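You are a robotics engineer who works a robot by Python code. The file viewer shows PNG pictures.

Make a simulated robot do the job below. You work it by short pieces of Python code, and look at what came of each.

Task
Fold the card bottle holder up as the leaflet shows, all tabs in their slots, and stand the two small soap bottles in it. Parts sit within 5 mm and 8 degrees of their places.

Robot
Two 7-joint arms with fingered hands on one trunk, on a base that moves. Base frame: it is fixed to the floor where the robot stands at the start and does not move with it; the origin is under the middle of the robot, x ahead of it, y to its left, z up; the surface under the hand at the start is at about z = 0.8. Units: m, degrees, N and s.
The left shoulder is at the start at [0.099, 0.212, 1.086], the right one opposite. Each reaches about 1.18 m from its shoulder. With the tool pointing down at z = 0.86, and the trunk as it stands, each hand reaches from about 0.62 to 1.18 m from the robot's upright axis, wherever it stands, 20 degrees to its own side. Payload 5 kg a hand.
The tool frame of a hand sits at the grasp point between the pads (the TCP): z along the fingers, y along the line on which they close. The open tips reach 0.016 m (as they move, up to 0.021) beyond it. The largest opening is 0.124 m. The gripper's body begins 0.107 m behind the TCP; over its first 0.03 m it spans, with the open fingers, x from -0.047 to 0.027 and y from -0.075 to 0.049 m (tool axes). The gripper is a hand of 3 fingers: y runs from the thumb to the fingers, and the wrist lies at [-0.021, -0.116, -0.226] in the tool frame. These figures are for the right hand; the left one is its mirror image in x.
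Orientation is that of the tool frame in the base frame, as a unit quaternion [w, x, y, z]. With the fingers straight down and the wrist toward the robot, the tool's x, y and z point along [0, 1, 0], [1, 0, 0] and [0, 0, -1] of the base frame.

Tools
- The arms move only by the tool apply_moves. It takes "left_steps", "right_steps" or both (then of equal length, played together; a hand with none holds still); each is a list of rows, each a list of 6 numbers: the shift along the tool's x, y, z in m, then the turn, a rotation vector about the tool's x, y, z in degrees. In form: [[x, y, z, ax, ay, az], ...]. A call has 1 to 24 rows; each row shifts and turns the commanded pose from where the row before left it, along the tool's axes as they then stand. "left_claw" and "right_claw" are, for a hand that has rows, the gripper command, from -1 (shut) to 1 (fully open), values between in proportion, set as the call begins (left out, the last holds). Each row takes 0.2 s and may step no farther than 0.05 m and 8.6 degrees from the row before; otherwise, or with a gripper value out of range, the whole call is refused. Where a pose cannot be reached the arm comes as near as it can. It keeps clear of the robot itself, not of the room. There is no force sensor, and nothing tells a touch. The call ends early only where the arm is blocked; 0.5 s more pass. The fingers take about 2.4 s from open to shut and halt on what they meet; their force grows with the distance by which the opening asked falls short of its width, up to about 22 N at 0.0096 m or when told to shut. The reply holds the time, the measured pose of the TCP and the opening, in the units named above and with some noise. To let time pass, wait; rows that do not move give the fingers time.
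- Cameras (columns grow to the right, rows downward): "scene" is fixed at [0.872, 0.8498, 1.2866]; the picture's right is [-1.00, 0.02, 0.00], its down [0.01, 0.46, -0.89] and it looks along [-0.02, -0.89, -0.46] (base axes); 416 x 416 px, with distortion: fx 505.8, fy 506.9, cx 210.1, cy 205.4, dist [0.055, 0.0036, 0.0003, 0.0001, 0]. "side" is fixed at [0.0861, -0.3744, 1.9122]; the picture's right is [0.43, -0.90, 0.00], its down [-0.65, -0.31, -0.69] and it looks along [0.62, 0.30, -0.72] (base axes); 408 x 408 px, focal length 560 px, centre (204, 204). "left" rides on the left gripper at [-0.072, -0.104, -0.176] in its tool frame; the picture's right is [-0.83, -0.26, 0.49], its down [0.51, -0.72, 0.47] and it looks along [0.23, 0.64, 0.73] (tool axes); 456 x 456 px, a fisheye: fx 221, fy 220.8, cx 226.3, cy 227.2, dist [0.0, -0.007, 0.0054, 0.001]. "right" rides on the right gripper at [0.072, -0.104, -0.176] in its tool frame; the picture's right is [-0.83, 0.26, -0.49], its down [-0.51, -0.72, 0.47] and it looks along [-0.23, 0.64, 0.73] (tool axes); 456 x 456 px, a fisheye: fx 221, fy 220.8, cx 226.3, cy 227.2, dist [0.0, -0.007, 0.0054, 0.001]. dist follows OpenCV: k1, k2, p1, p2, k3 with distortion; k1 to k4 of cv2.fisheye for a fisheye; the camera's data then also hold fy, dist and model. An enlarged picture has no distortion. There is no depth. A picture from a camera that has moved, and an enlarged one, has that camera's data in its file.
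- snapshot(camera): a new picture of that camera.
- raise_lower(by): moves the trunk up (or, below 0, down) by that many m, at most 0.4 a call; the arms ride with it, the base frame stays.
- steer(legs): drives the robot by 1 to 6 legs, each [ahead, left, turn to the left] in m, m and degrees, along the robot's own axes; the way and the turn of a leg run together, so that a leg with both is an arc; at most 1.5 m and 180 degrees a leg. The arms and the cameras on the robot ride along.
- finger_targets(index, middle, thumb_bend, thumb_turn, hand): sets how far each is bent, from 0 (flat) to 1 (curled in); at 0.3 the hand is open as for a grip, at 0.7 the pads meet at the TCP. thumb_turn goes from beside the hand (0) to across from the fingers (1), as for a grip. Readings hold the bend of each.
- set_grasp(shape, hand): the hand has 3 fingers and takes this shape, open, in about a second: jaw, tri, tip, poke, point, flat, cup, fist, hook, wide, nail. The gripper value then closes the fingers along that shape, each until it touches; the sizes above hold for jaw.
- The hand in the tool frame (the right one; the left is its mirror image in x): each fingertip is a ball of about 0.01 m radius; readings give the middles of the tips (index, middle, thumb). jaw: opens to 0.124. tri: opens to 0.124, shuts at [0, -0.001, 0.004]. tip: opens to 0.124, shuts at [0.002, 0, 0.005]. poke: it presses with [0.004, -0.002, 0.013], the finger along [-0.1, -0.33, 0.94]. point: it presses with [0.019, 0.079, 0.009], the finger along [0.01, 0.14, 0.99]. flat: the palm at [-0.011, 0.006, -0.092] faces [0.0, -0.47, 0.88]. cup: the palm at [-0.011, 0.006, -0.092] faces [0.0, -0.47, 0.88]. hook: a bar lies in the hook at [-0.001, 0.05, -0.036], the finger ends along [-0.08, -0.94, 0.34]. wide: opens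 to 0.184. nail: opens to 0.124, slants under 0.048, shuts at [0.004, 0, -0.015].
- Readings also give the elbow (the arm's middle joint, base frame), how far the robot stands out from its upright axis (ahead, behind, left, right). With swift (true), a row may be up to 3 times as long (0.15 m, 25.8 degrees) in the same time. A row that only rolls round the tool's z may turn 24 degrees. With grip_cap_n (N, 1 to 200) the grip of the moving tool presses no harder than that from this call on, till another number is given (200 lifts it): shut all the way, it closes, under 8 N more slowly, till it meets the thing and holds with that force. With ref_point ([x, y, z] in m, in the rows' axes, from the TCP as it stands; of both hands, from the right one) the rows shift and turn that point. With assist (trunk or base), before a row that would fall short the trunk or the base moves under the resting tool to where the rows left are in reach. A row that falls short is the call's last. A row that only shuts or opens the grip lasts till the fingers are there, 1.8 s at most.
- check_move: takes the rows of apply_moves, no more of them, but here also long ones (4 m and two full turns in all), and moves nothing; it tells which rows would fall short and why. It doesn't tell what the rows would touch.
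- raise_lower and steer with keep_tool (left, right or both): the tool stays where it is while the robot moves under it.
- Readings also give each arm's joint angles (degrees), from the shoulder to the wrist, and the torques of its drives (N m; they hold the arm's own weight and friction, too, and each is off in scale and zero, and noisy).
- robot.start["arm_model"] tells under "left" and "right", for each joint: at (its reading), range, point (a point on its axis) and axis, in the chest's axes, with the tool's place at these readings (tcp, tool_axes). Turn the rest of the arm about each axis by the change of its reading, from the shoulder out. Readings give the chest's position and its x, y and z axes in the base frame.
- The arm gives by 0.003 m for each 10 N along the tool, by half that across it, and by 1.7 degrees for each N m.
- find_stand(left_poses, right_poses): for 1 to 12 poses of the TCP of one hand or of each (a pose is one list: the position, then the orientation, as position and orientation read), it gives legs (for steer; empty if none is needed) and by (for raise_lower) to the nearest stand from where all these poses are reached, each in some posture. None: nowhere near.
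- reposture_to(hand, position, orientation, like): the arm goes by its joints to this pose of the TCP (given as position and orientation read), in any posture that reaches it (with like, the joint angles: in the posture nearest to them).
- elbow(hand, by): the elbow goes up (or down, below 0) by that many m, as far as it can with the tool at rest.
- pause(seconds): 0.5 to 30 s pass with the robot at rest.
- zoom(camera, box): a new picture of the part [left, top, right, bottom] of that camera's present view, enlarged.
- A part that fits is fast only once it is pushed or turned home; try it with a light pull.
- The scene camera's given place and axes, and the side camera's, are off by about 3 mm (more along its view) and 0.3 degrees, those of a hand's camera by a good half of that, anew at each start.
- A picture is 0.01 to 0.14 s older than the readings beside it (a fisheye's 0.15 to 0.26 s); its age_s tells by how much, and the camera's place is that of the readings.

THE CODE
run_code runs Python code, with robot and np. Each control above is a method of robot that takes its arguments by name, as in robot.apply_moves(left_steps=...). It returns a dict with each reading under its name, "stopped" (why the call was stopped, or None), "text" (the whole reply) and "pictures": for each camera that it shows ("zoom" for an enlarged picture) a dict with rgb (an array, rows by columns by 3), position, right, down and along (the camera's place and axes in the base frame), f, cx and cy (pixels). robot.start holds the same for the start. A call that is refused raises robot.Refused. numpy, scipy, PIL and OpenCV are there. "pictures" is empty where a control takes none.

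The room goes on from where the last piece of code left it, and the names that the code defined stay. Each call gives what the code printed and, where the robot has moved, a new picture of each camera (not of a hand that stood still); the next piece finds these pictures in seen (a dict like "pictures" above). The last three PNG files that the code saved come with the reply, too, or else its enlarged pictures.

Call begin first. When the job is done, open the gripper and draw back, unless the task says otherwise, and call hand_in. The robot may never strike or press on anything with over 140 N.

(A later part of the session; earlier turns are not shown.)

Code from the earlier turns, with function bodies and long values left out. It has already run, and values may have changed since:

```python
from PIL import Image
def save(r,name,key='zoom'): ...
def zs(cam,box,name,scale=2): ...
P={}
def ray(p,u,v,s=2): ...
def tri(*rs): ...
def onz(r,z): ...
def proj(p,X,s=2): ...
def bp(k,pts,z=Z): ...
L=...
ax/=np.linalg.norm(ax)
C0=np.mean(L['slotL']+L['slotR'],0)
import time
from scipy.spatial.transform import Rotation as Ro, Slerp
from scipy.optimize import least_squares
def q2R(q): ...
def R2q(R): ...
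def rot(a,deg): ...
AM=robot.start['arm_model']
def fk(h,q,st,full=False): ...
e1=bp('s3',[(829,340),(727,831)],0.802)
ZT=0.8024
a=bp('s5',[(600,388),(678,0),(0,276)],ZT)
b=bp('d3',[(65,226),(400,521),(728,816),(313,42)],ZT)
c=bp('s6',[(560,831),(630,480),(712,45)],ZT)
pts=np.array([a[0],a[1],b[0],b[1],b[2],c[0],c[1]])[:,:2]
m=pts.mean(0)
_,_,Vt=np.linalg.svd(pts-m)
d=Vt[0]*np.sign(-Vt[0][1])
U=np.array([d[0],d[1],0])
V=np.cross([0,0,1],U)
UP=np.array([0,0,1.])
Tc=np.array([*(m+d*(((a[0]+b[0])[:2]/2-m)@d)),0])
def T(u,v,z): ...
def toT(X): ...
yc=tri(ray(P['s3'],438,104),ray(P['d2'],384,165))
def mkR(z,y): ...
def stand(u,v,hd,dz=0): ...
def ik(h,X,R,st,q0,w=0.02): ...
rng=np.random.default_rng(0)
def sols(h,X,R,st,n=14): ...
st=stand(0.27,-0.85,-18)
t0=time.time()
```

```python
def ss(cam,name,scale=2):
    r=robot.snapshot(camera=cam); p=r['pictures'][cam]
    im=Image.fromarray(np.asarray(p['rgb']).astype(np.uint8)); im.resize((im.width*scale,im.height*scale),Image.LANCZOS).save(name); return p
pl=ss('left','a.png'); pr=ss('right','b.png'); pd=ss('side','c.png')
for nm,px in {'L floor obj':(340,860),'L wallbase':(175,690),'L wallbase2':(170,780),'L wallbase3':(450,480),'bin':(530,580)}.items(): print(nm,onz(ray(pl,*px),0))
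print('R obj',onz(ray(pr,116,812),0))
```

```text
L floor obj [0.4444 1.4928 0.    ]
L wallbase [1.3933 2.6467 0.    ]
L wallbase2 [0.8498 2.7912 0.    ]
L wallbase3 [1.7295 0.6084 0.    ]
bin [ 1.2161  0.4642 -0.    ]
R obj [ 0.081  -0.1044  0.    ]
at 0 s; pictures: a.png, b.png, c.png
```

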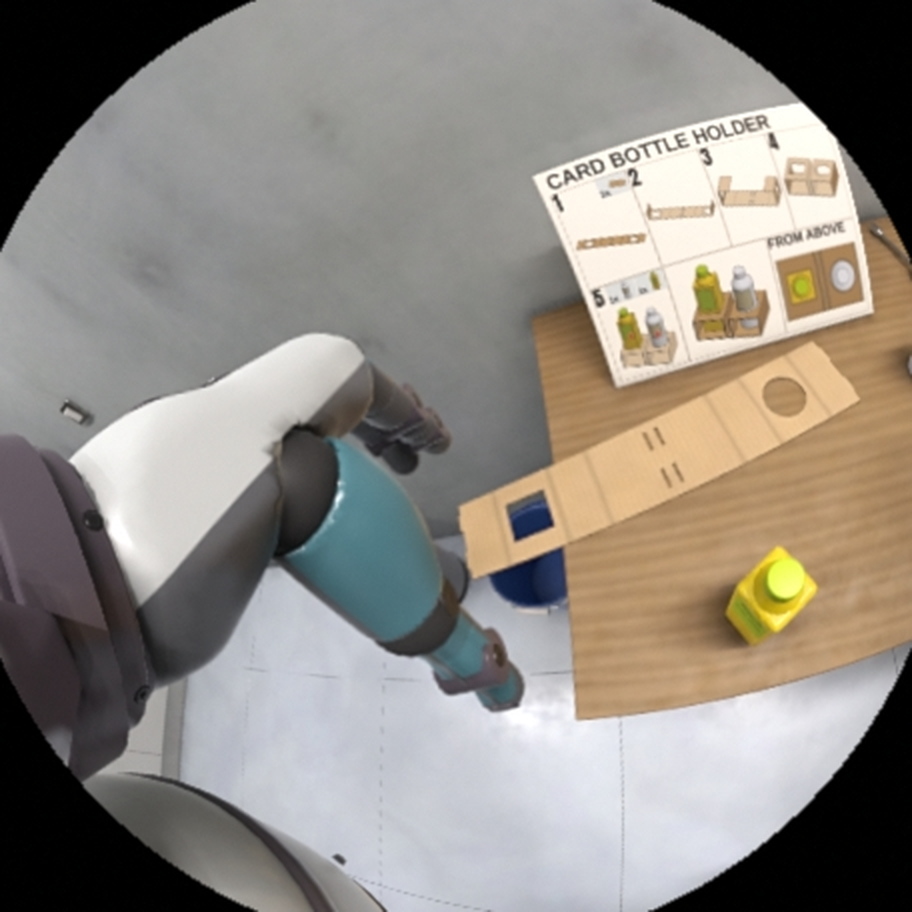

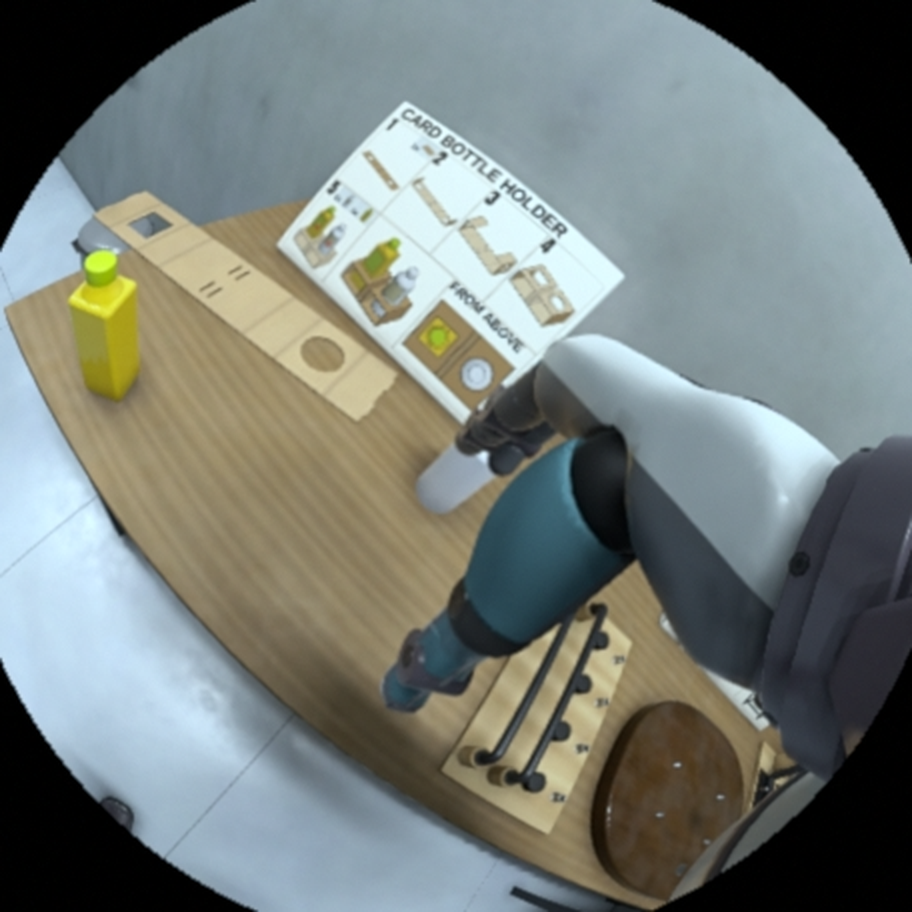

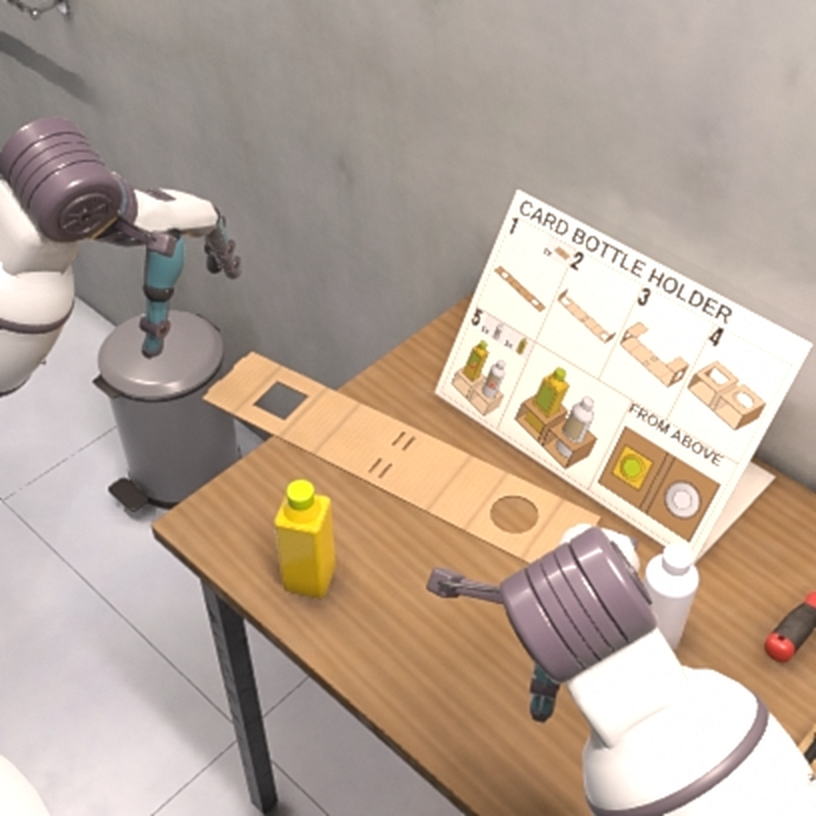

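```python
S={'last':robot.start}
def show(r,keys=None):
    S['last']=r
    if r.get('stopped'): print('STOPPED',r['stopped'])
    for h in ['left','right']:
        print(h,'T',toT(r[h+'_position']).round(4),'w',r[h+'_grip_width'],'q',np.array(r[h+'_joint angles']).round(0).tolist(),'elb',toT(r[h+'_elbow']).round(2))
r=robot.raise_lower(by=0.12); show(r); print(r['chest position'],r['chest axes'])
tgt=T(0.27,-0.78,0); print(tgt)
r=robot.steer(legs=[[float(tgt[0]),float(tgt[1]),0],[0,0,-18]]); show(r); print(r['text'])
```

```text
left T [0.0222 0.1038 1.2316] w 0.124 q [103.0, 29.0, -26.0, 96.0, 42.0, -115.0, 28.0] elb [-0.06 -0.26  1.1 ]
right T [0.556  0.0929 1.1649] w 0.1237 q [102.0, 59.0, -40.0, 125.0, -111.0, 103.0, -129.0] elb [ 0.97 -0.09  1.14]
[0.0638, -0.0002, 1.2093] [[0.8652, 0.0, -0.5014], [0.0, 1.0, 0.0], [0.5014, 0.0, 0.8652]]
[-0.1036  0.2687  0.    ]
left T [0.0457 0.0329 1.2325] w 0.124 q [103.0, 29.0, -26.0, 96.0, 42.0, -115.0, 28.0] elb [-0.16 -0.28  1.1 ]
right T [ 0.5483 -0.1497  1.1653] w 0.1237 q [102.0, 59.0, -40.0, 125.0, -111.0, 103.0, -129.0] elb [ 0.88 -0.45  1.14]
t: 6.2
left_position: [0.7388, 0.2311, 1.2325]
left_orientation: [0.001, 0.813, 0.582, -0.001]
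left_grip_width: 0.124
left_shape: jaw
left_bend: [0.3, 0.3, 0.3, 0.97]
left_fingertips: [[-0.0084, 0.0714, 0.004], [0.0157, 0.0709, 0.0049], [0.0001, -0.0717, 0.002]]
left_joint angles: [102.7, 28.6, -25.9, 95.9, 42.1, -115.2, 28.5]
left_joint torques: [43.93, 7.24, 11.95, 7.46, -0.49, 1.05, 0.06]
left_elbow: [0.5056, 0.5183, 1.1029]
right_position: [0.4099, -0.1906, 1.1653]
right_orientation: [0.0, 0.813, 0.582, -0.002]
right_grip_width: 0.1237
right_shape: jaw
right_bend: [0.3, 0.3, 0.3, 0.97]
right_fingertips: [[0.009, 0.0711, 0.0042], [-0.0168, 0.0718, 0.0053], [0.0001, -0.0726, 0.0018]]
right_joint angles: [101.8, 59.4, -39.9, 125.1, -111.2, 103.3, -128.6]
right_joint torques: [29.47, 5.38, 19.17, 0.4, -1.15, -0.97, 0.26]
right_elbow: [0.0177, -0.4139, 1.1434]
trunk travel left (down, up): [-0.395, 0.169]
robot x, y, heading: [-0.107, 0.2743, -18.6]
stands out: [0.908, 0.272, 0.521, 0.705]
chest position: [-0.0457, 0.254, 1.2091]
chest axes: [[0.8188, -0.2805, -0.5009], [0.3236, 0.9462, -0.0008], [0.4742, -0.1614, 0.8655]]
at 6 s; pictures: scene, right, left, side
```

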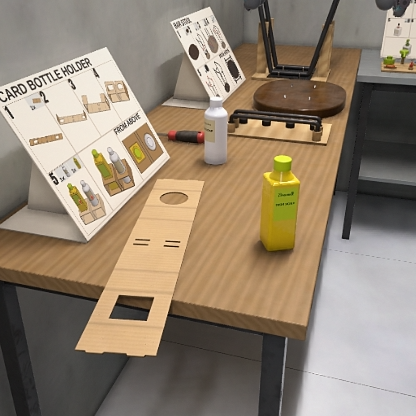

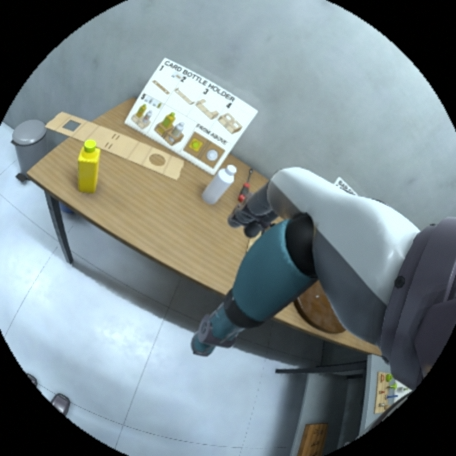

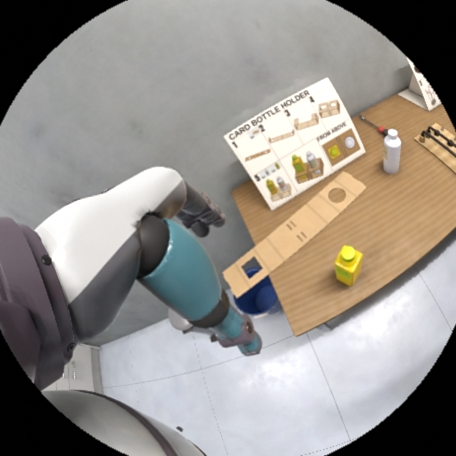

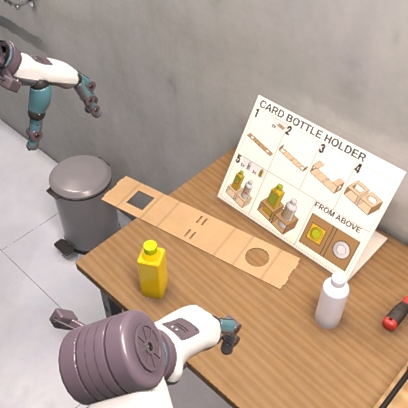

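```python
CMD={}
def meas(h,r=None):
    r=r or S['last']; return np.array(r[h+'_position']),q2R(r[h+'_orientation'])
def sync(h): CMD[h]=meas(h)
sync('left');sync('right')
def interp(A,B,ds,da,n=None):
    (X0,R0),(X1,R1)=A,B
    rv=Ro.from_matrix(R0.T@R1).as_rotvec()
    n=n or max(1,int(np.ceil(max(np.linalg.norm(X1-X0)/ds,np.degrees(np.linalg.norm(rv))/da)-1e-9)))
    return [(X0+(X1-X0)*k/n,R0@Ro.from_rotvec(rv*k/n).as_matrix()) for k in range(1,n+1)]
def densify(A,wps,ds,da):
    out=[]
    for B in wps:
        B=(np.asarray(B[0],float),B[1]); out+=interp(A,B,ds,da); A=B
    return out
def rows(A,ps):
    o=[]
    for B in ps:
        o.append([float(v) for v in np.r_[A[1].T@(B[0]-A[0]),np.degrees(Ro.from_matrix(A[1].T@B[1]).as_rotvec())]]); A=B
    return o
def go(h,wps,ds=0.025,da=6,claw=None,quiet=False,**kw):
    ps=densify(CMD[h],wps,ds,da)
    for i in range(0,len(ps),24):
        ch=ps[i:i+24]; a={h+'_steps':rows(CMD[h],ch)}
        if claw is not None and i==0: a[h+'_claw']=claw
        r=robot.apply_moves(**a,**kw); S['last']=r; CMD[h]=ch[-1]
        if r.get('stopped'):
            print('STOPPED',r['stopped']); print(r['text'][:600]); sync(h); raise RuntimeError('stopped')
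    if not quiet: rep(h)
    return r
def rep(h):
    r=S['last']; X,R=meas(h); 
    print(h,'T',toT(X).round(4),'err mm',((toT(X)-toT(CMD[h][0]))*1000).round(1),'deg',np.degrees(Ro.from_matrix(CMD[h][1].T@R).as_rotvec()).round(1),'w',r[h+'_grip_width'],'q',np.array(r[h+'_joint angles']).round(0).astype(int).tolist(),'elb',toT(r[h+'_elbow']).round(2))
def claw(h,v,**kw):
    r=robot.apply_moves(**{h+'_steps':[[0]*6],h+'_claw':v},**kw); S['last']=r
    print(h,'w',r[h+'_grip_width'],r[h+'_bend'],r[h+'_fingertips'],r.get('stopped')); return r
def chk(h,wps):
    r=robot.check_move(**{h+'_steps':rows(CMD[h],[(np.asarray(a,float),b) for a,b in wps])}); print(r['text']); return r
def dirT(a): return U*np.cos(np.radians(a))+V*np.sin(np.radians(a))
def down(a): return mkR(-UP,dirT(a))
chk('left',[(T(0.203,0.08,1.08),down(30)),(T(0.203,0.08,0.915),down(30)),(T(0.203,0.08,1.1),down(30)),(T(-0.1,0.0,1.1),down(60)),(T(0.12,0.27,1.0),down(90)),(T(0.12,0.27,0.915),down(90))])
chk('right',[(T(0.4,0.1,1.1),down(90)),(T(0.139,0.287,0.95),down(190)),(T(0.139,0.287,0.82),down(190)),(T(0.27,0.02,0.82),down(180))])
chk('right',[(T(0.4,0.1,1.1),down(90)),(T(0.139,0.287,0.95),down(100)),(T(0.139,0.287,0.82),down(100)),(T(0.27,0.02,0.82),down(90))])
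```

```text
every row is in reach
left fingertips at the last pose, as now bent (base frame): [[1.004, 0.056, 0.91], [1.012, 0.08, 0.909], [0.871, 0.109, 0.912]]
right hand would fall short: row 2, 3, 4 (row 2: joint 7 at its end (1 is at the shoulder); short by 0.23 m and 65.0 degrees; another posture of the arm reaches the last pose; with assist the robot looks for a place from which the rows are in reach)
right fingertips at the last pose, as now bent (base frame): [[0.671, 0.092, 0.817], [0.695, 0.086, 0.816], [0.635, -0.046, 0.819]]
right hand would fall short: row 2, 3 (row 2: the arm is stretched; short by 0.015 m and 0.0 degrees; another posture of the arm reaches the last pose; with assist the robot looks for a place from which the rows are in reach)
right fingertips at the last pose, as now bent (base frame): [[0.728, 0.009, 0.817], [0.721, -0.015, 0.816], [0.589, 0.044, 0.819]]
at 6 s; pictures: scene, side
```

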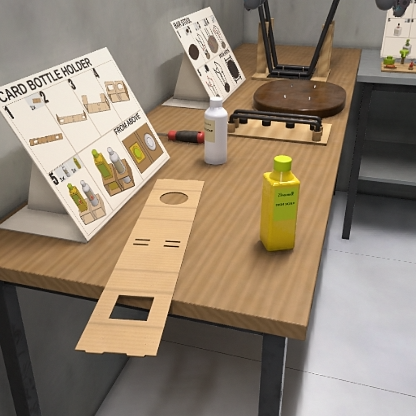

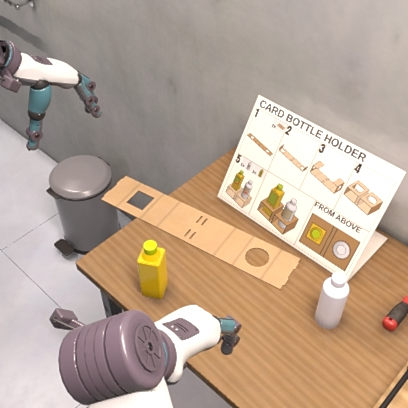

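```python
from PIL import ImageDraw
go('left',[(T(0.203,0.08,1.1),down(30)),(T(0.203,0.08,1.0),down(30))])
def tips(h,r=None):
    r=r or S['last']; X,R=meas(h,r); return [X+R@np.array(t) for t in r[h+'_fingertips']]
FULL={}
def zat(cam,X,size,name,marks=(),scale=2,balls=()):
    if cam in('scene','side'): p0=robot.start['pictures'][cam]
    else:
        X0,R0=meas(cam); sg=-1 if cam=='left' else 1
        p0=dict(robot.start['pictures'][cam]); Xs,Rs=meas(cam,robot.start)
        for k in('right','down','along'): p0[k]=R0@Rs.T@np.array(p0[k])
        p0['position']=X0+R0@Rs.T@(np.array(p0['position'])-Xs)
    c=proj(p0,X,1); W=p0['rgb'].shape[0]
    l=int(np.clip(c[0]-size/2,0,W-size)); t=int(np.clip(c[1]-size/2,0,W-size))
    p=robot.zoom(camera=cam,box=[l,t,l+size,t+size])['pictures']['zoom']
    im=Image.fromarray(np.asarray(p['rgb']).astype(np.uint8)); im=im.resize((im.width*scale,im.height*scale),Image.LANCZOS)
    d=ImageDraw.Draw(im)
    for m in marks:
        x,y=proj(p,m,scale); d.line([x-6,y,x+6,y],fill=(255,0,0)); d.line([x,y-6,x,y+6],fill=(255,0,0))
    for m in balls:
        x,y=proj(p,m,scale); rr=scale*p['f']*0.01/((m-p['position'])@p['along']); d.ellipse([x-rr,y-rr,x+rr,y+rr],outline=(255,0,0))
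    im.save(name); return p
tp=tips('left')
zat('scene',T(0.203,0.08,0.98),130,'a.png',balls=tp)
zat('side',T(0.203,0.08,0.98),110,'b.png',balls=tp)
ymarks=[T(0.2035,0.0803,0.9687)]+[T(0.2035,0.08,z)+dirT(75+90*k)*0.025*2**.5 for k in range(4) for z in (0.935,ZT)]
pz=zat('left',T(0.203,0.08,0.92),150,'c.png',marks=ymarks,balls=tp); print({a:b for a,b in pz.items() if a!='rgb'})
```

```text
left T [0.205  0.0797 1.001 ] err mm [ 2.  -0.3  1. ] deg [ 0.3 -0.2 -0.2] w 0.1237 q [93, 25, -39, 82, 69, -86, -20] elb [-0.11 -0.29  1.02]
{'position': array([0.6407, 0.1517, 1.1771]), 'right': array([-0.8687,  0.0836, -0.4883]), 'down': array([ 0.3424,  0.8139, -0.4695]), 'along': array([ 0.3581, -0.575 , -0.7357]), 'f': 531.6, 'cx': 137.6, 'cy': 26.4, 'age_s': 0.222}
at 9 s; pictures: scene, left, side, a.png, b.png, c.png
```

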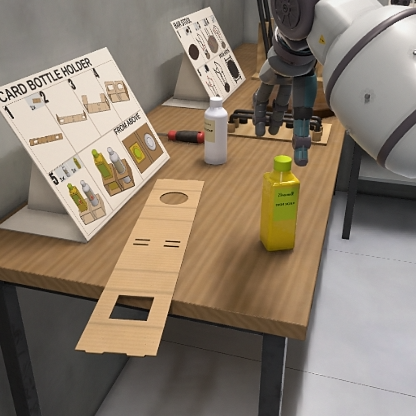

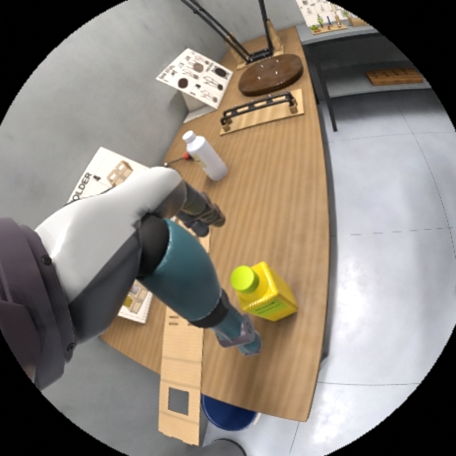

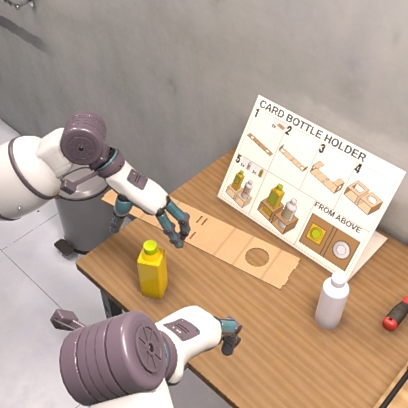

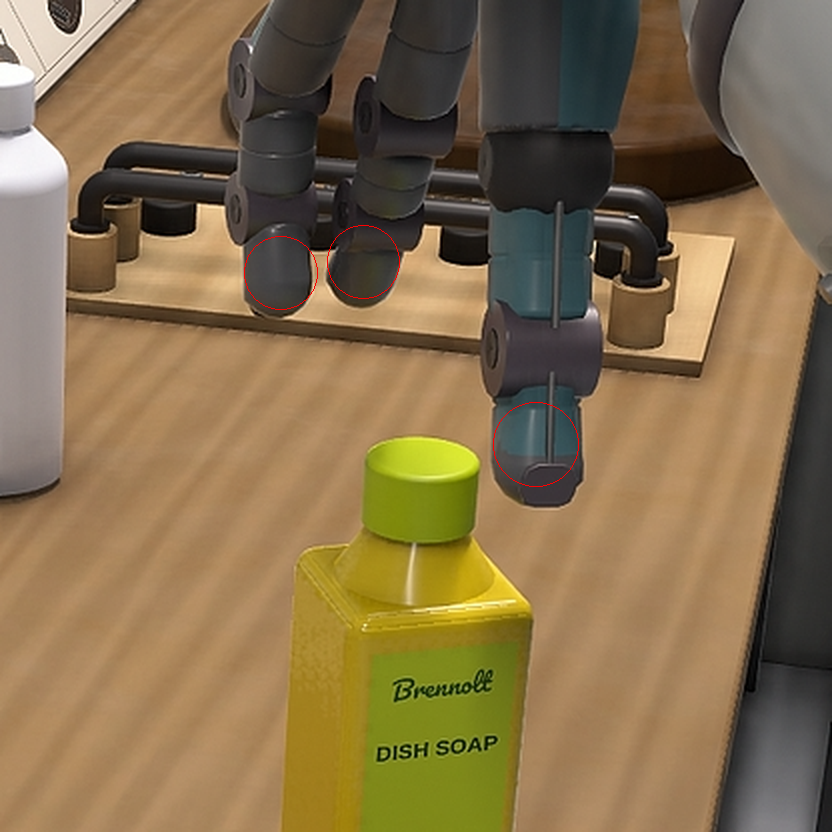

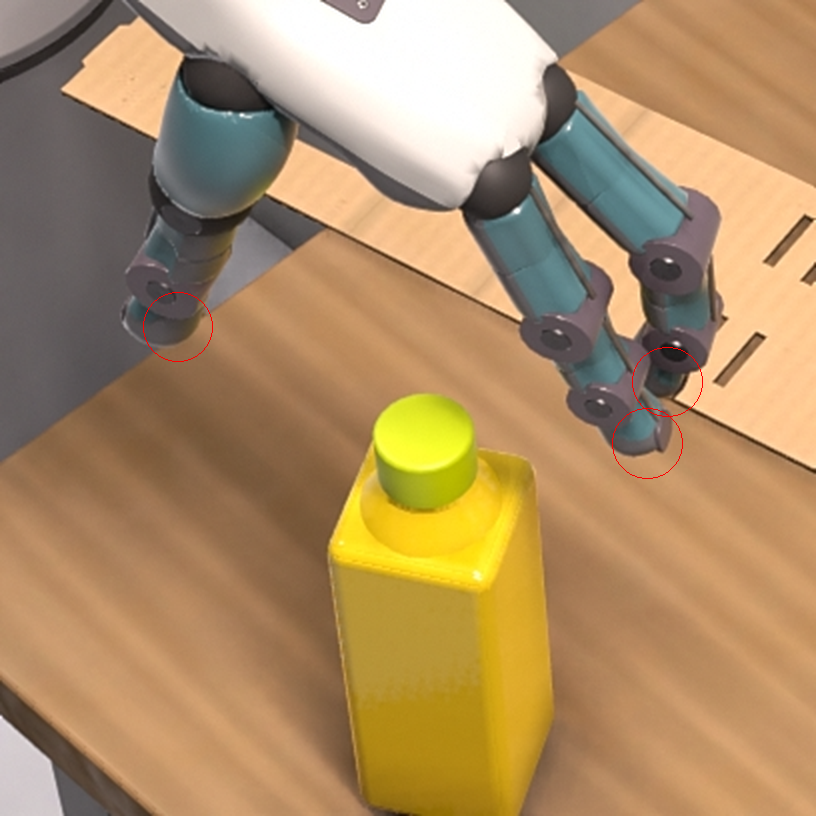

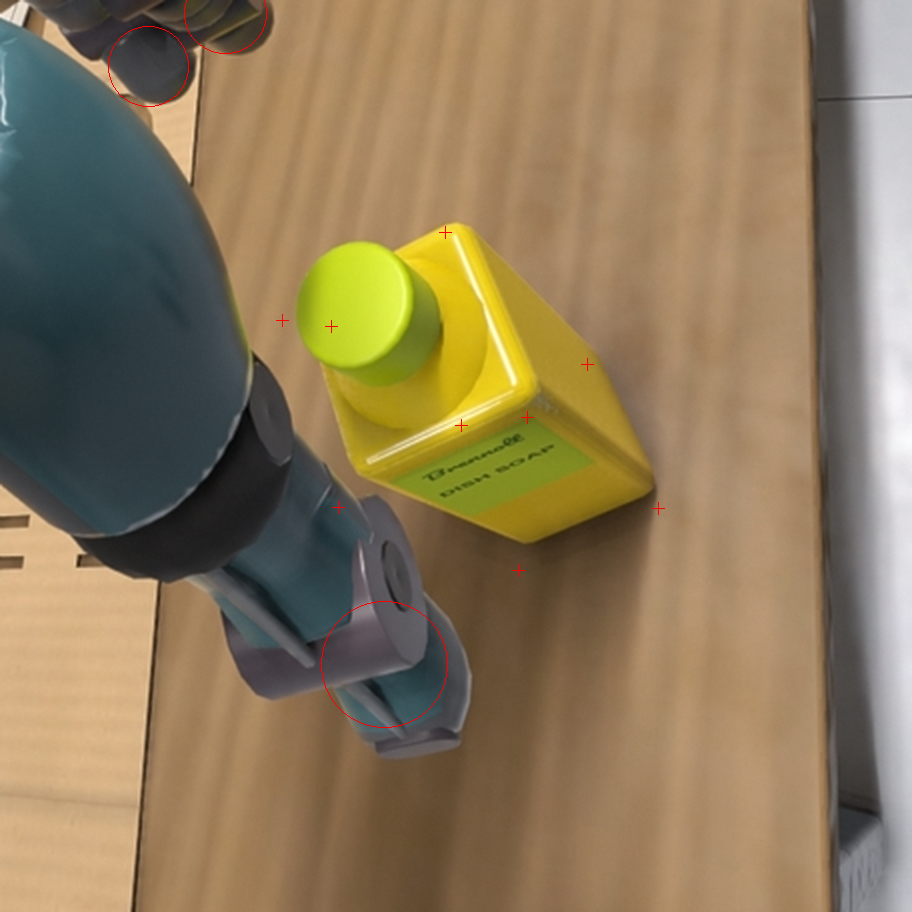

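```python
print(toT(onz(ray(pz,351,305),0.9687)), [toT(onz(ray(pz,*p),0.935)) for p in [(458,220),(537,392),(360,473)]])
def cardpt(s,w,h=0,C=None,a=None):
    C=C0 if C is None else C; a=ax if a is None else a
    return C+a*s+np.cross(a,UP)*w+UP*h
mk=[cardpt(s,w) for s in(0.2107,0.1554) for w in(-0.0278,0.0278)]+[cardpt(0.2763,w) for w in(-0.055,0.055)]
pa=zat('left',cardpt(0.22,0),110,'a.png',marks=mk)
pb=zat('left',T(0,0,ZT),110,'b.png',marks=[T(0,0,ZT)])
pc=zat('left',T(0.553,0.287,0.88),80,'c.png',marks=[T(0.553,0.287,0.962)])
```

```text
[0.2085 0.0764 0.9687] [array([0.241, 0.068, 0.935]), array([0.2002, 0.044 , 0.935 ]), array([0.1776, 0.085 , 0.935 ])]
at 9 s; pictures: a.png, b.png, c.png
```

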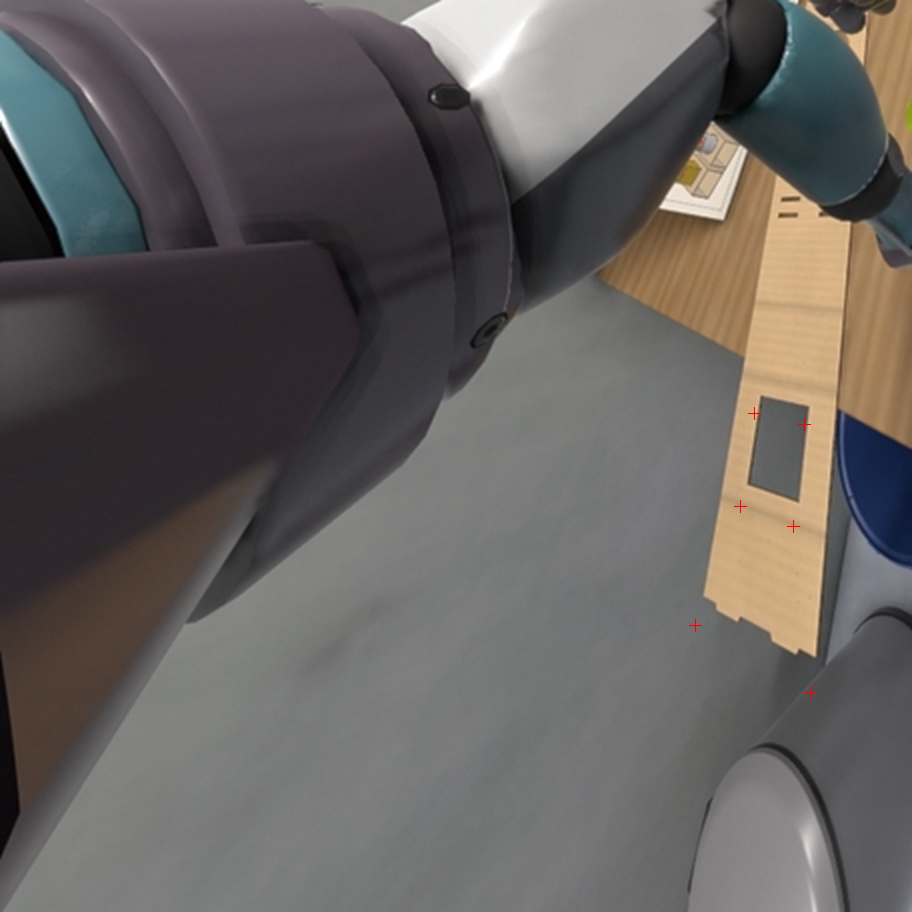

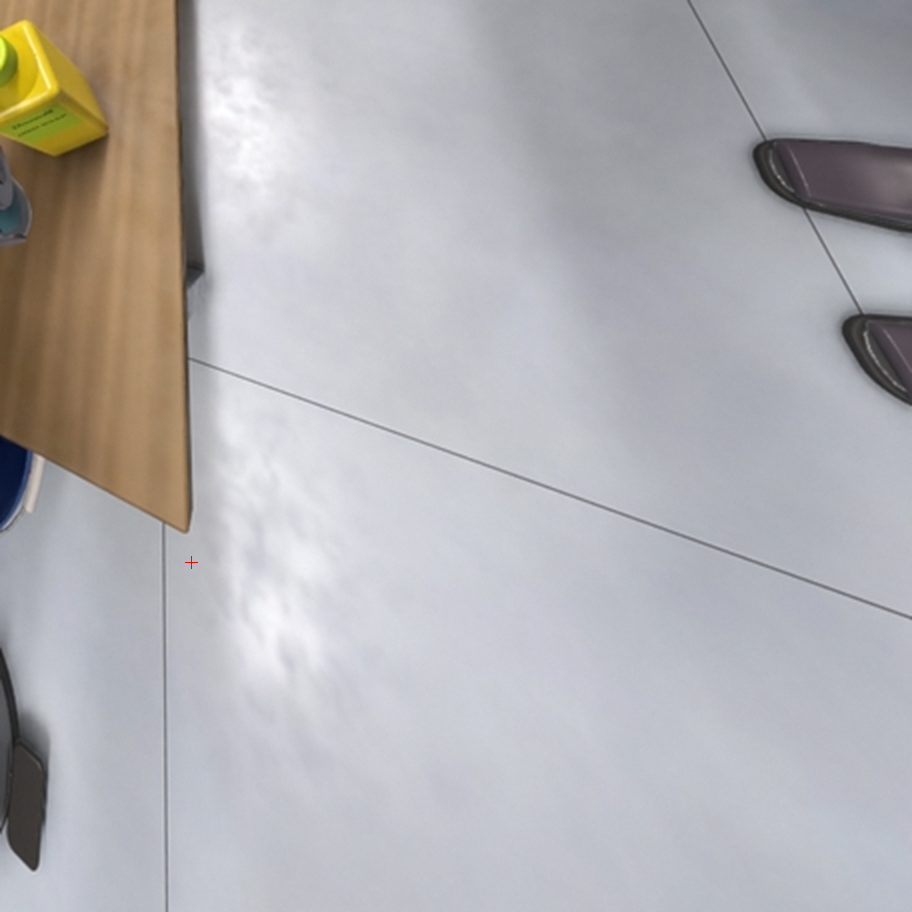

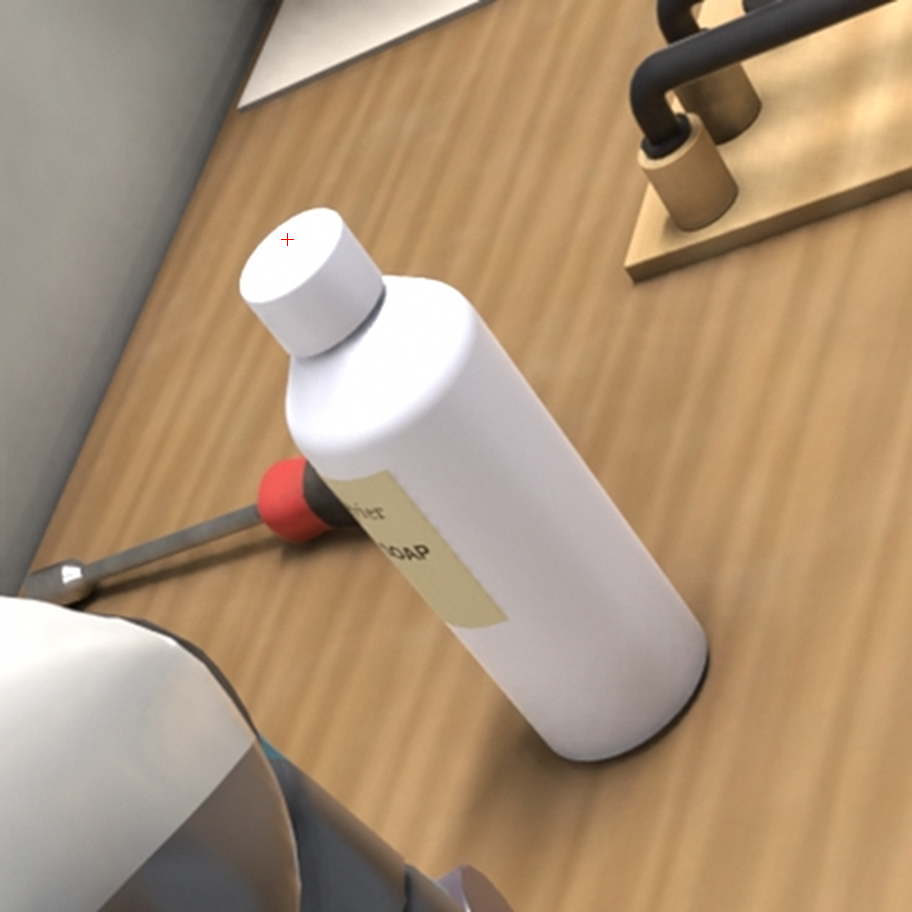

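```python
P['d4']=zat('side',T(0.553,0.287,0.88),70,'b.png'); P['s7']=zat('scene',T(0.553,0.287,0.88),90,'a.png')
obs=[(pa,(749,484),cardpt(0.2107,0.0278)),(pa,(799,501),cardpt(0.2107,-0.0278)),(pa,(809,407),cardpt(0.1554,-0.0278)),(pa,(762,396),cardpt(0.1554,0.0278)),
(pa,(703,595),cardpt(0.2763,0.055)),(pa,(817,657),cardpt(0.2763,-0.055)),(pb,(187,531),T(0,0,ZT)),(pz,(351,305),T(0.2039,0.0803,0.9687)),
(pz,(28,516),cardpt(-0.0102,0.014)),(pz,(23,556),cardpt(0.0057,0.014)),(pz,(77,555),cardpt(0.0057,-0.014))]
def fitrig(obs):
    c=T(0.2,0.1,0.8)
    def f(x):
        o=[]
        for p,px,X in obs:
            Y=c+rot(UP,x[3])@(X-c)+U*x[0]+V*x[1]+UP*x[2]; a,d=ray(p,*px); o+=list(np.cross(Y-a,d)*1000)
        return o
    s=least_squares(f,np.zeros(4),x_scale=[.001,.001,.001,.1]); print(s.x,np.linalg.norm(np.array(s.fun).reshape(-1,3),axis=1).round(1)); return s.x
fitrig(obs)
```

```text
[ 0.0081  0.0019 -0.0071 -0.4874] [1.1 0.8 0.4 0.8 1.2 1.1 1.1 2.1 1.7 1.4 0.7]
at 9 s; pictures: b.png, a.png
```

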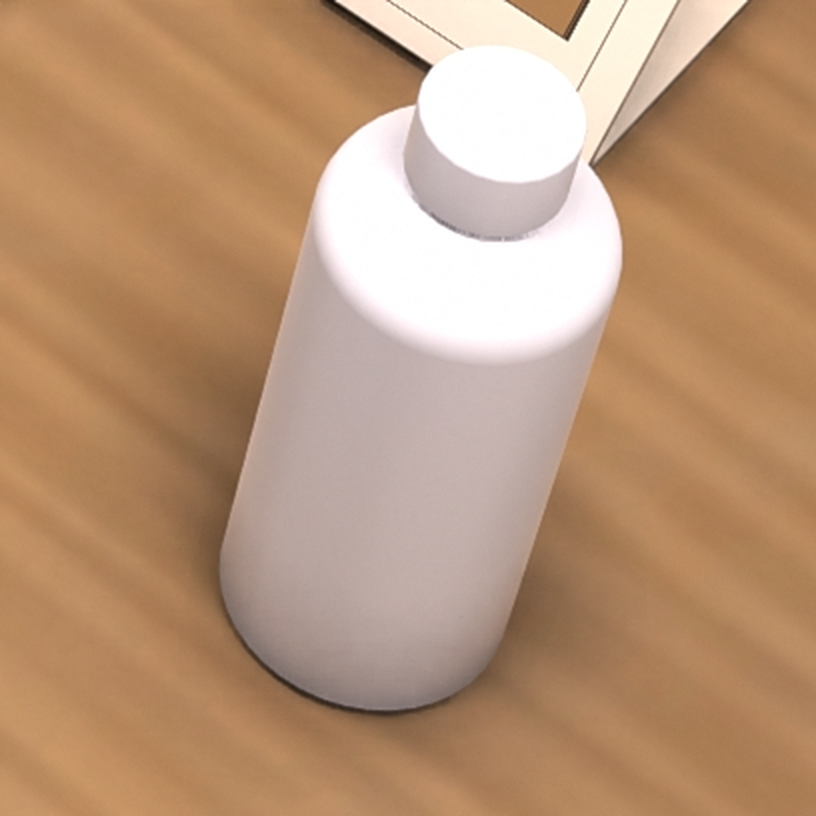

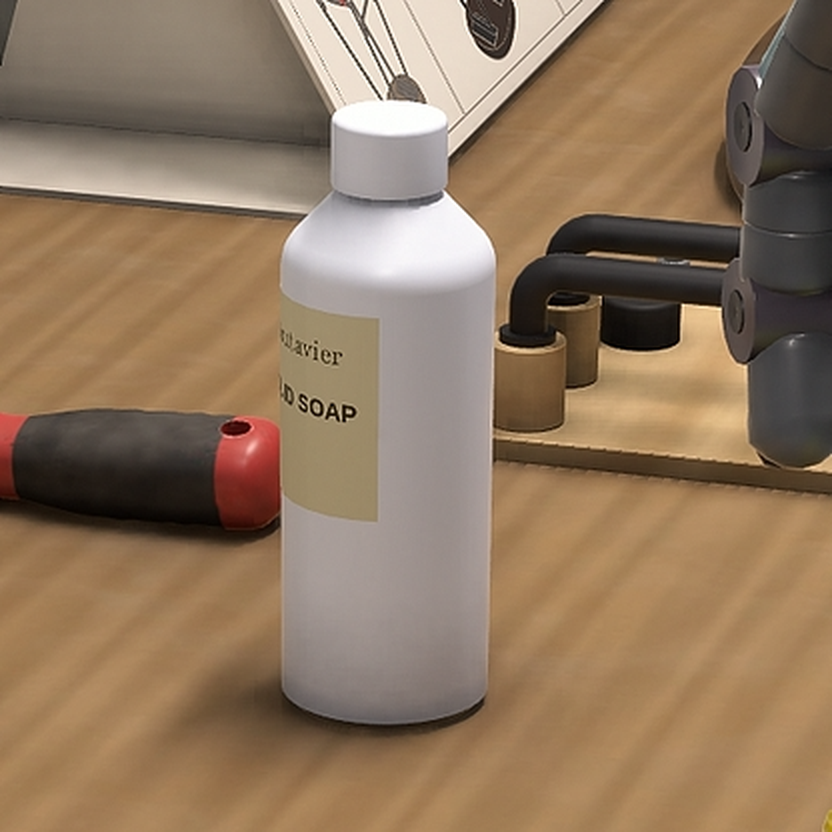

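```python
Yp=T(0.2095,0.079,0.91)-down(30)[:,0]*0.002
go('left',[(Yp+UP*0.09,down(30)),(Yp,down(30))],ds=0.015)
tp=tips('left')
zat('scene',Yp,150,'a.png',balls=tp); zat('side',Yp,110,'b.png',balls=tp); pz2=zat('left',Yp,200,'c.png',balls=tp)
```

```text
left T [0.2105 0.0758 0.9099] err mm [ 0.  -1.5 -0.1] deg [ 0.2 -0.1 -0.2] w 0.1237 q [86, 25, -40, 82, 66, -80, -22] elb [-0.12 -0.31  0.97]
at 12 s; pictures: scene, left, side, a.png, b.png, c.png
```

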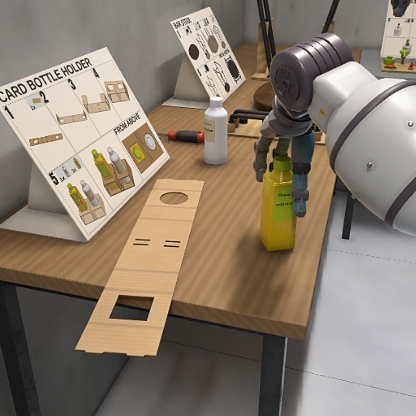

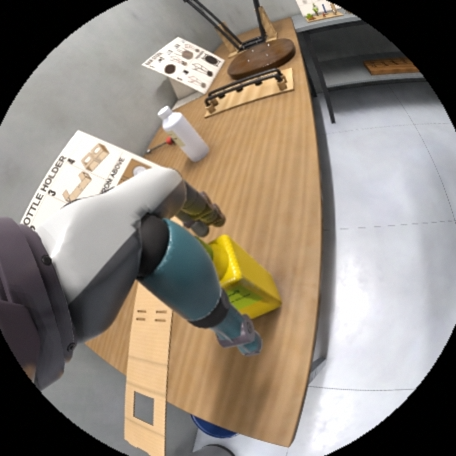

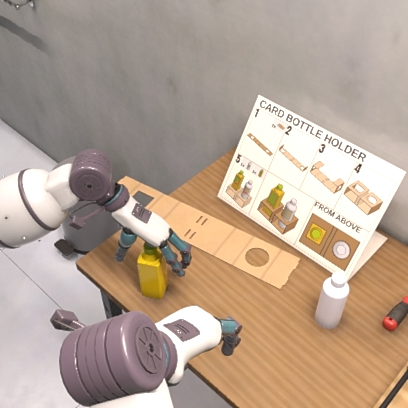

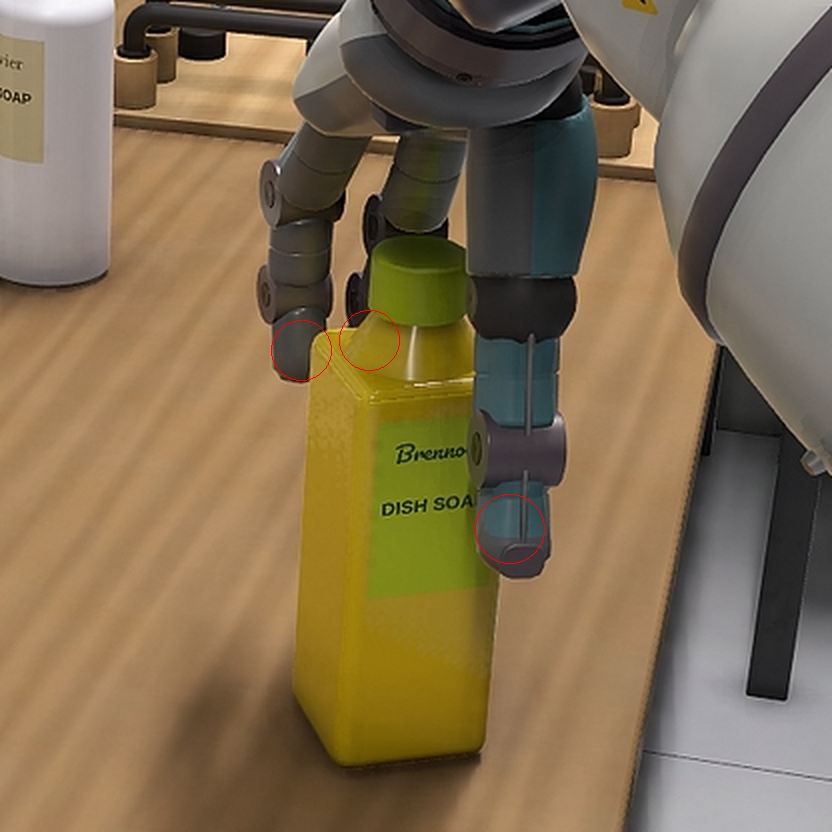

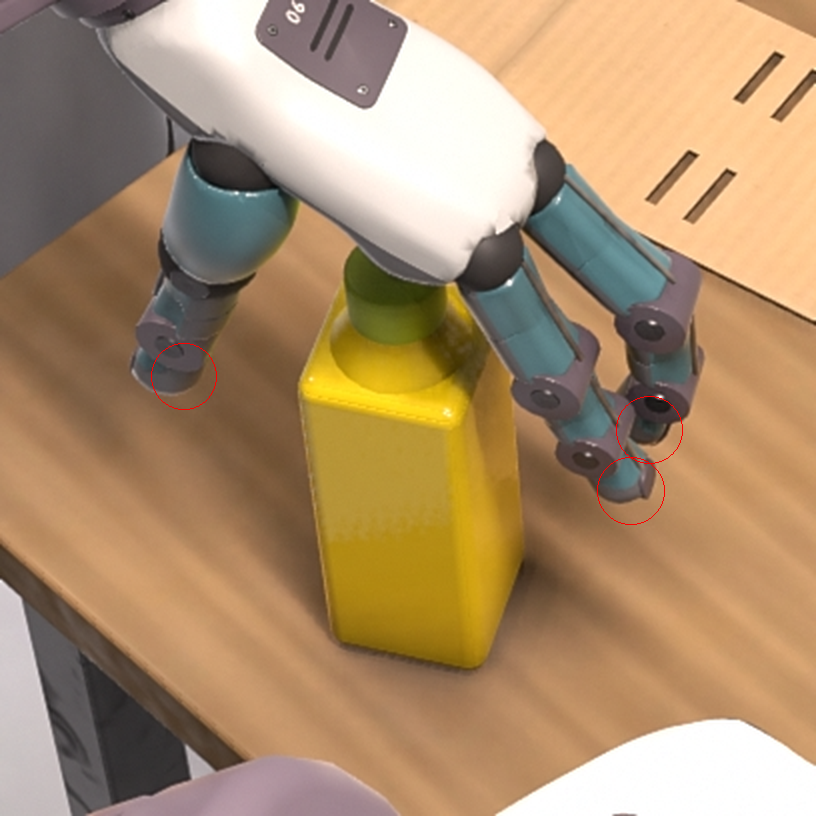

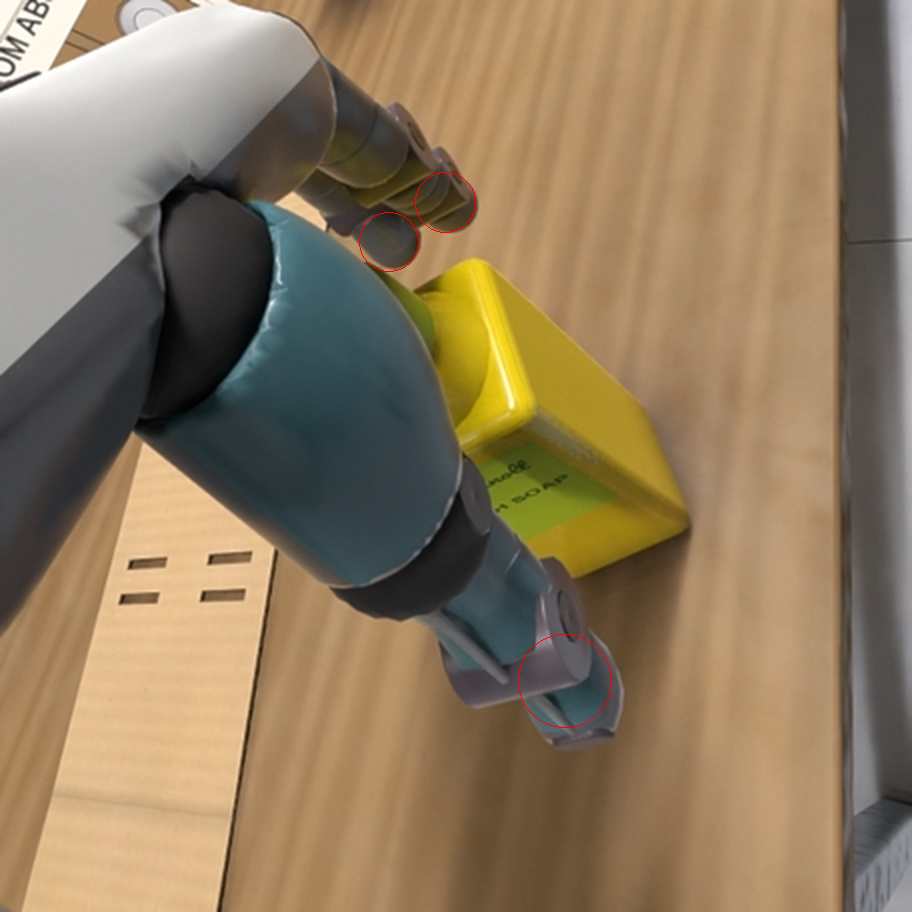

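```python
Yp=Yp+UP*0.004
go('left',[(Yp,down(30))])
claw('left',-1); r=robot.pause(seconds=0.6); S['last']=r; print(r['left_grip_width'],r['left_fingertips'])
go('left',[(Yp+UP*0.03,down(30))],ds=0.008)
tp=tips('left')
zat('scene',Yp,150,'a.png',balls=tp); zat('side',Yp,110,'b.png',balls=tp);
```

```text
left T [0.2111 0.0759 0.9123] err mm [ 0.6 -1.4 -1.7] deg [ 0.3 -0.2 -0.2] w 0.1237 q [86, 25, -40, 82, 66, -81, -22] elb [-0.12 -0.31  0.98]
left w 0.0464 [0.56, 0.55, 0.55, 1.0] [[-0.0087, 0.0313, 0.0051], [0.0148, 0.0332, 0.004], [-0.0005, -0.0348, 0.0028]] None
0.0461 [[-0.0088, 0.032, 0.0052], [0.0148, 0.0332, 0.004], [-0.0005, -0.0348, 0.0028]]
left T [0.2105 0.0754 0.9438] err mm [ 0.  -1.9 -0.2] deg [ 0.3 -0.2 -0.2] w 0.0461 q [88, 24, -39, 82, 67, -83, -21] elb [-0.12 -0.31  0.99]
at 18 s; pictures: scene, left, side, a.png, b.png
```

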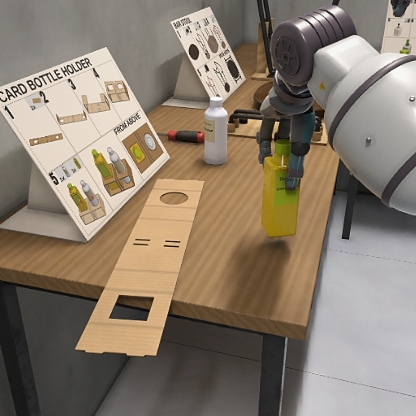

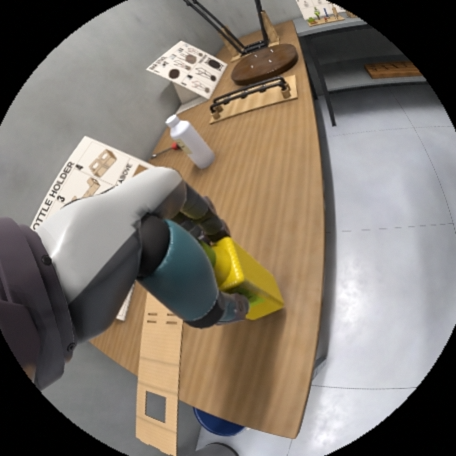

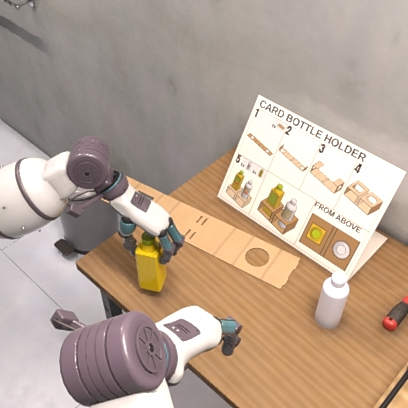

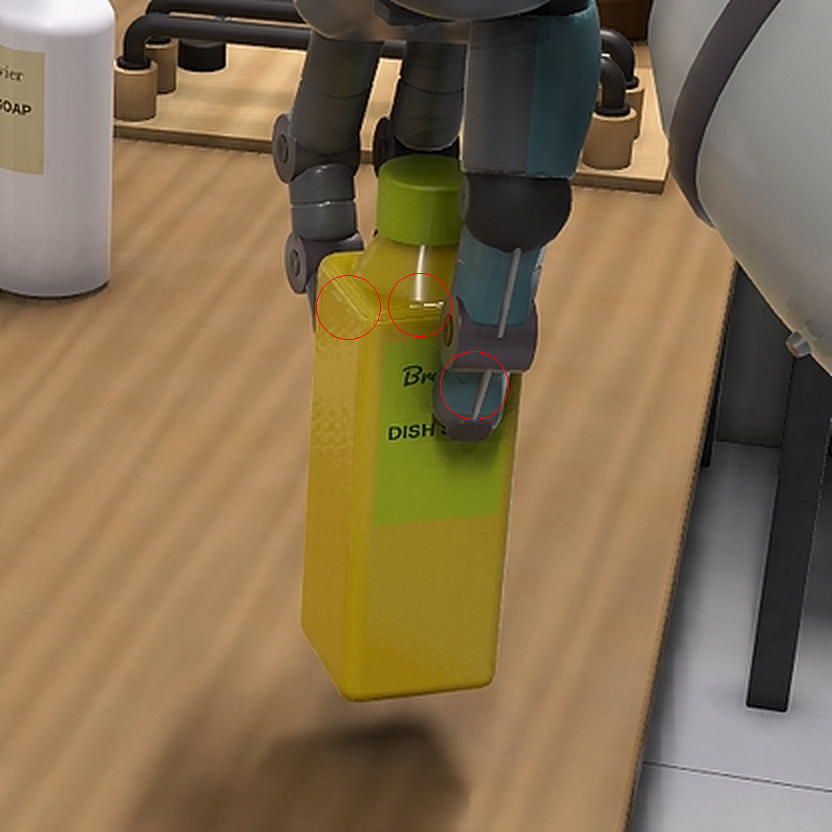

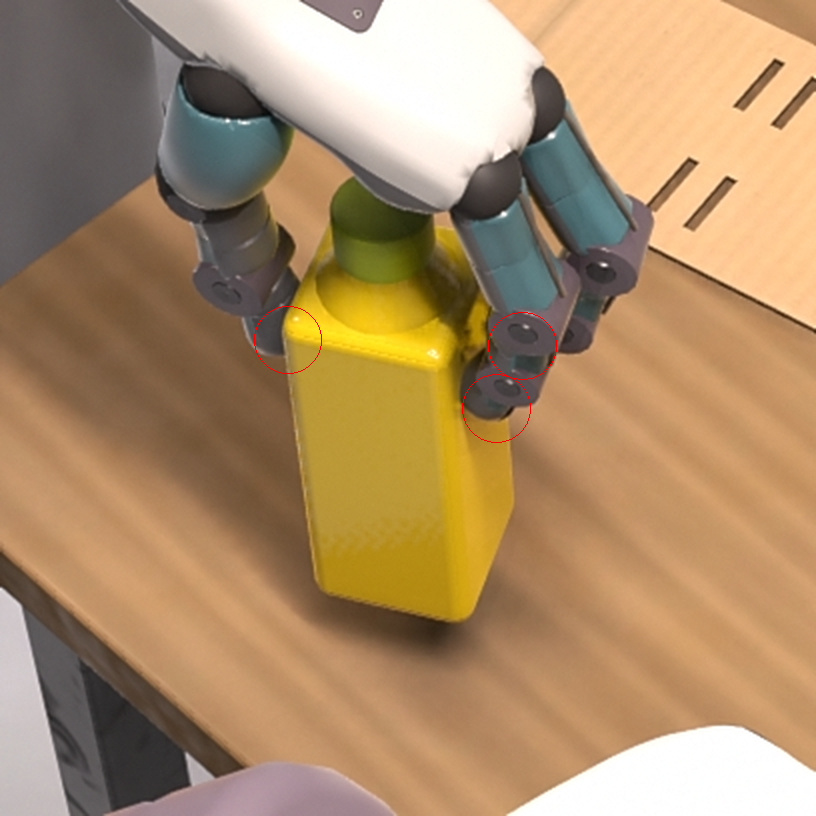

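```python
go('left',[(T(0.21,0.075,1.0),down(30)),(T(0.02,0.04,1.03),down(45))],ds=0.02)
for a in (100,70,40,10):
    print(a); chk('right',[(T(0.45,0.05,1.05),down(a)),(T(0.197,0.297,0.9),down(a)),(T(0.197,0.297,0.81),down(a)),(T(0.32,0.02,0.81),down(a-10))])
```

```text
left T [0.0227 0.0387 1.0302] err mm [ 2.7 -1.3  0.2] deg [-0.1 -0.2  0.4] w 0.0456 q [87, 41, -30, 92, 71, -88, -12] elb [-0.24 -0.37  1.02]
100
right hand would fall short: row 2, 3 (row 2: the arm is stretched; short by 0.008 m and 0.0 degrees; another posture of the arm reaches the last pose; with assist the robot looks for a place from which the rows are in reach)
right fingertips at the last pose, as now bent (base frame): [[0.712, -0.039, 0.807], [0.705, -0.063, 0.806], [0.573, -0.003, 0.809]]
70
right hand would fall short: row 2, 3 (row 2: the arm is stretched; short by 0.021 m and 0.0 degrees; another posture of the arm reaches the last pose; with assist the robot looks for a place from which the rows are in reach)
right fingertips at the last pose, as now bent (base frame): [[0.696, -0.072, 0.807], [0.678, -0.09, 0.806], [0.594, 0.028, 0.809]]
40
right hand would fall short: row 2, 3, 4 (row 2: the arm is stretched; short by 0.07 m and 0.0 degrees; another posture of the arm reaches the last pose; with assist the robot looks for a place from which the rows are in reach)
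right fingertips at the last pose, as now bent (base frame): [[0.665, -0.093, 0.807], [0.641, -0.099, 0.806], [0.627, 0.045, 0.809]]
10
right hand would fall short: row 2, 3, 4 (row 2: the arm is stretched; short by 0.139 m and 0.0 degrees; another posture of the arm reaches the last pose; with assist the robot looks for a place from which the rows are in reach)
right fingertips at the last pose, as now bent (base frame): [[0.629, -0.096, 0.807], [0.604, -0.089, 0.806], [0.664, 0.043, 0.809]]
at 21 s; pictures: scene, left, side
```

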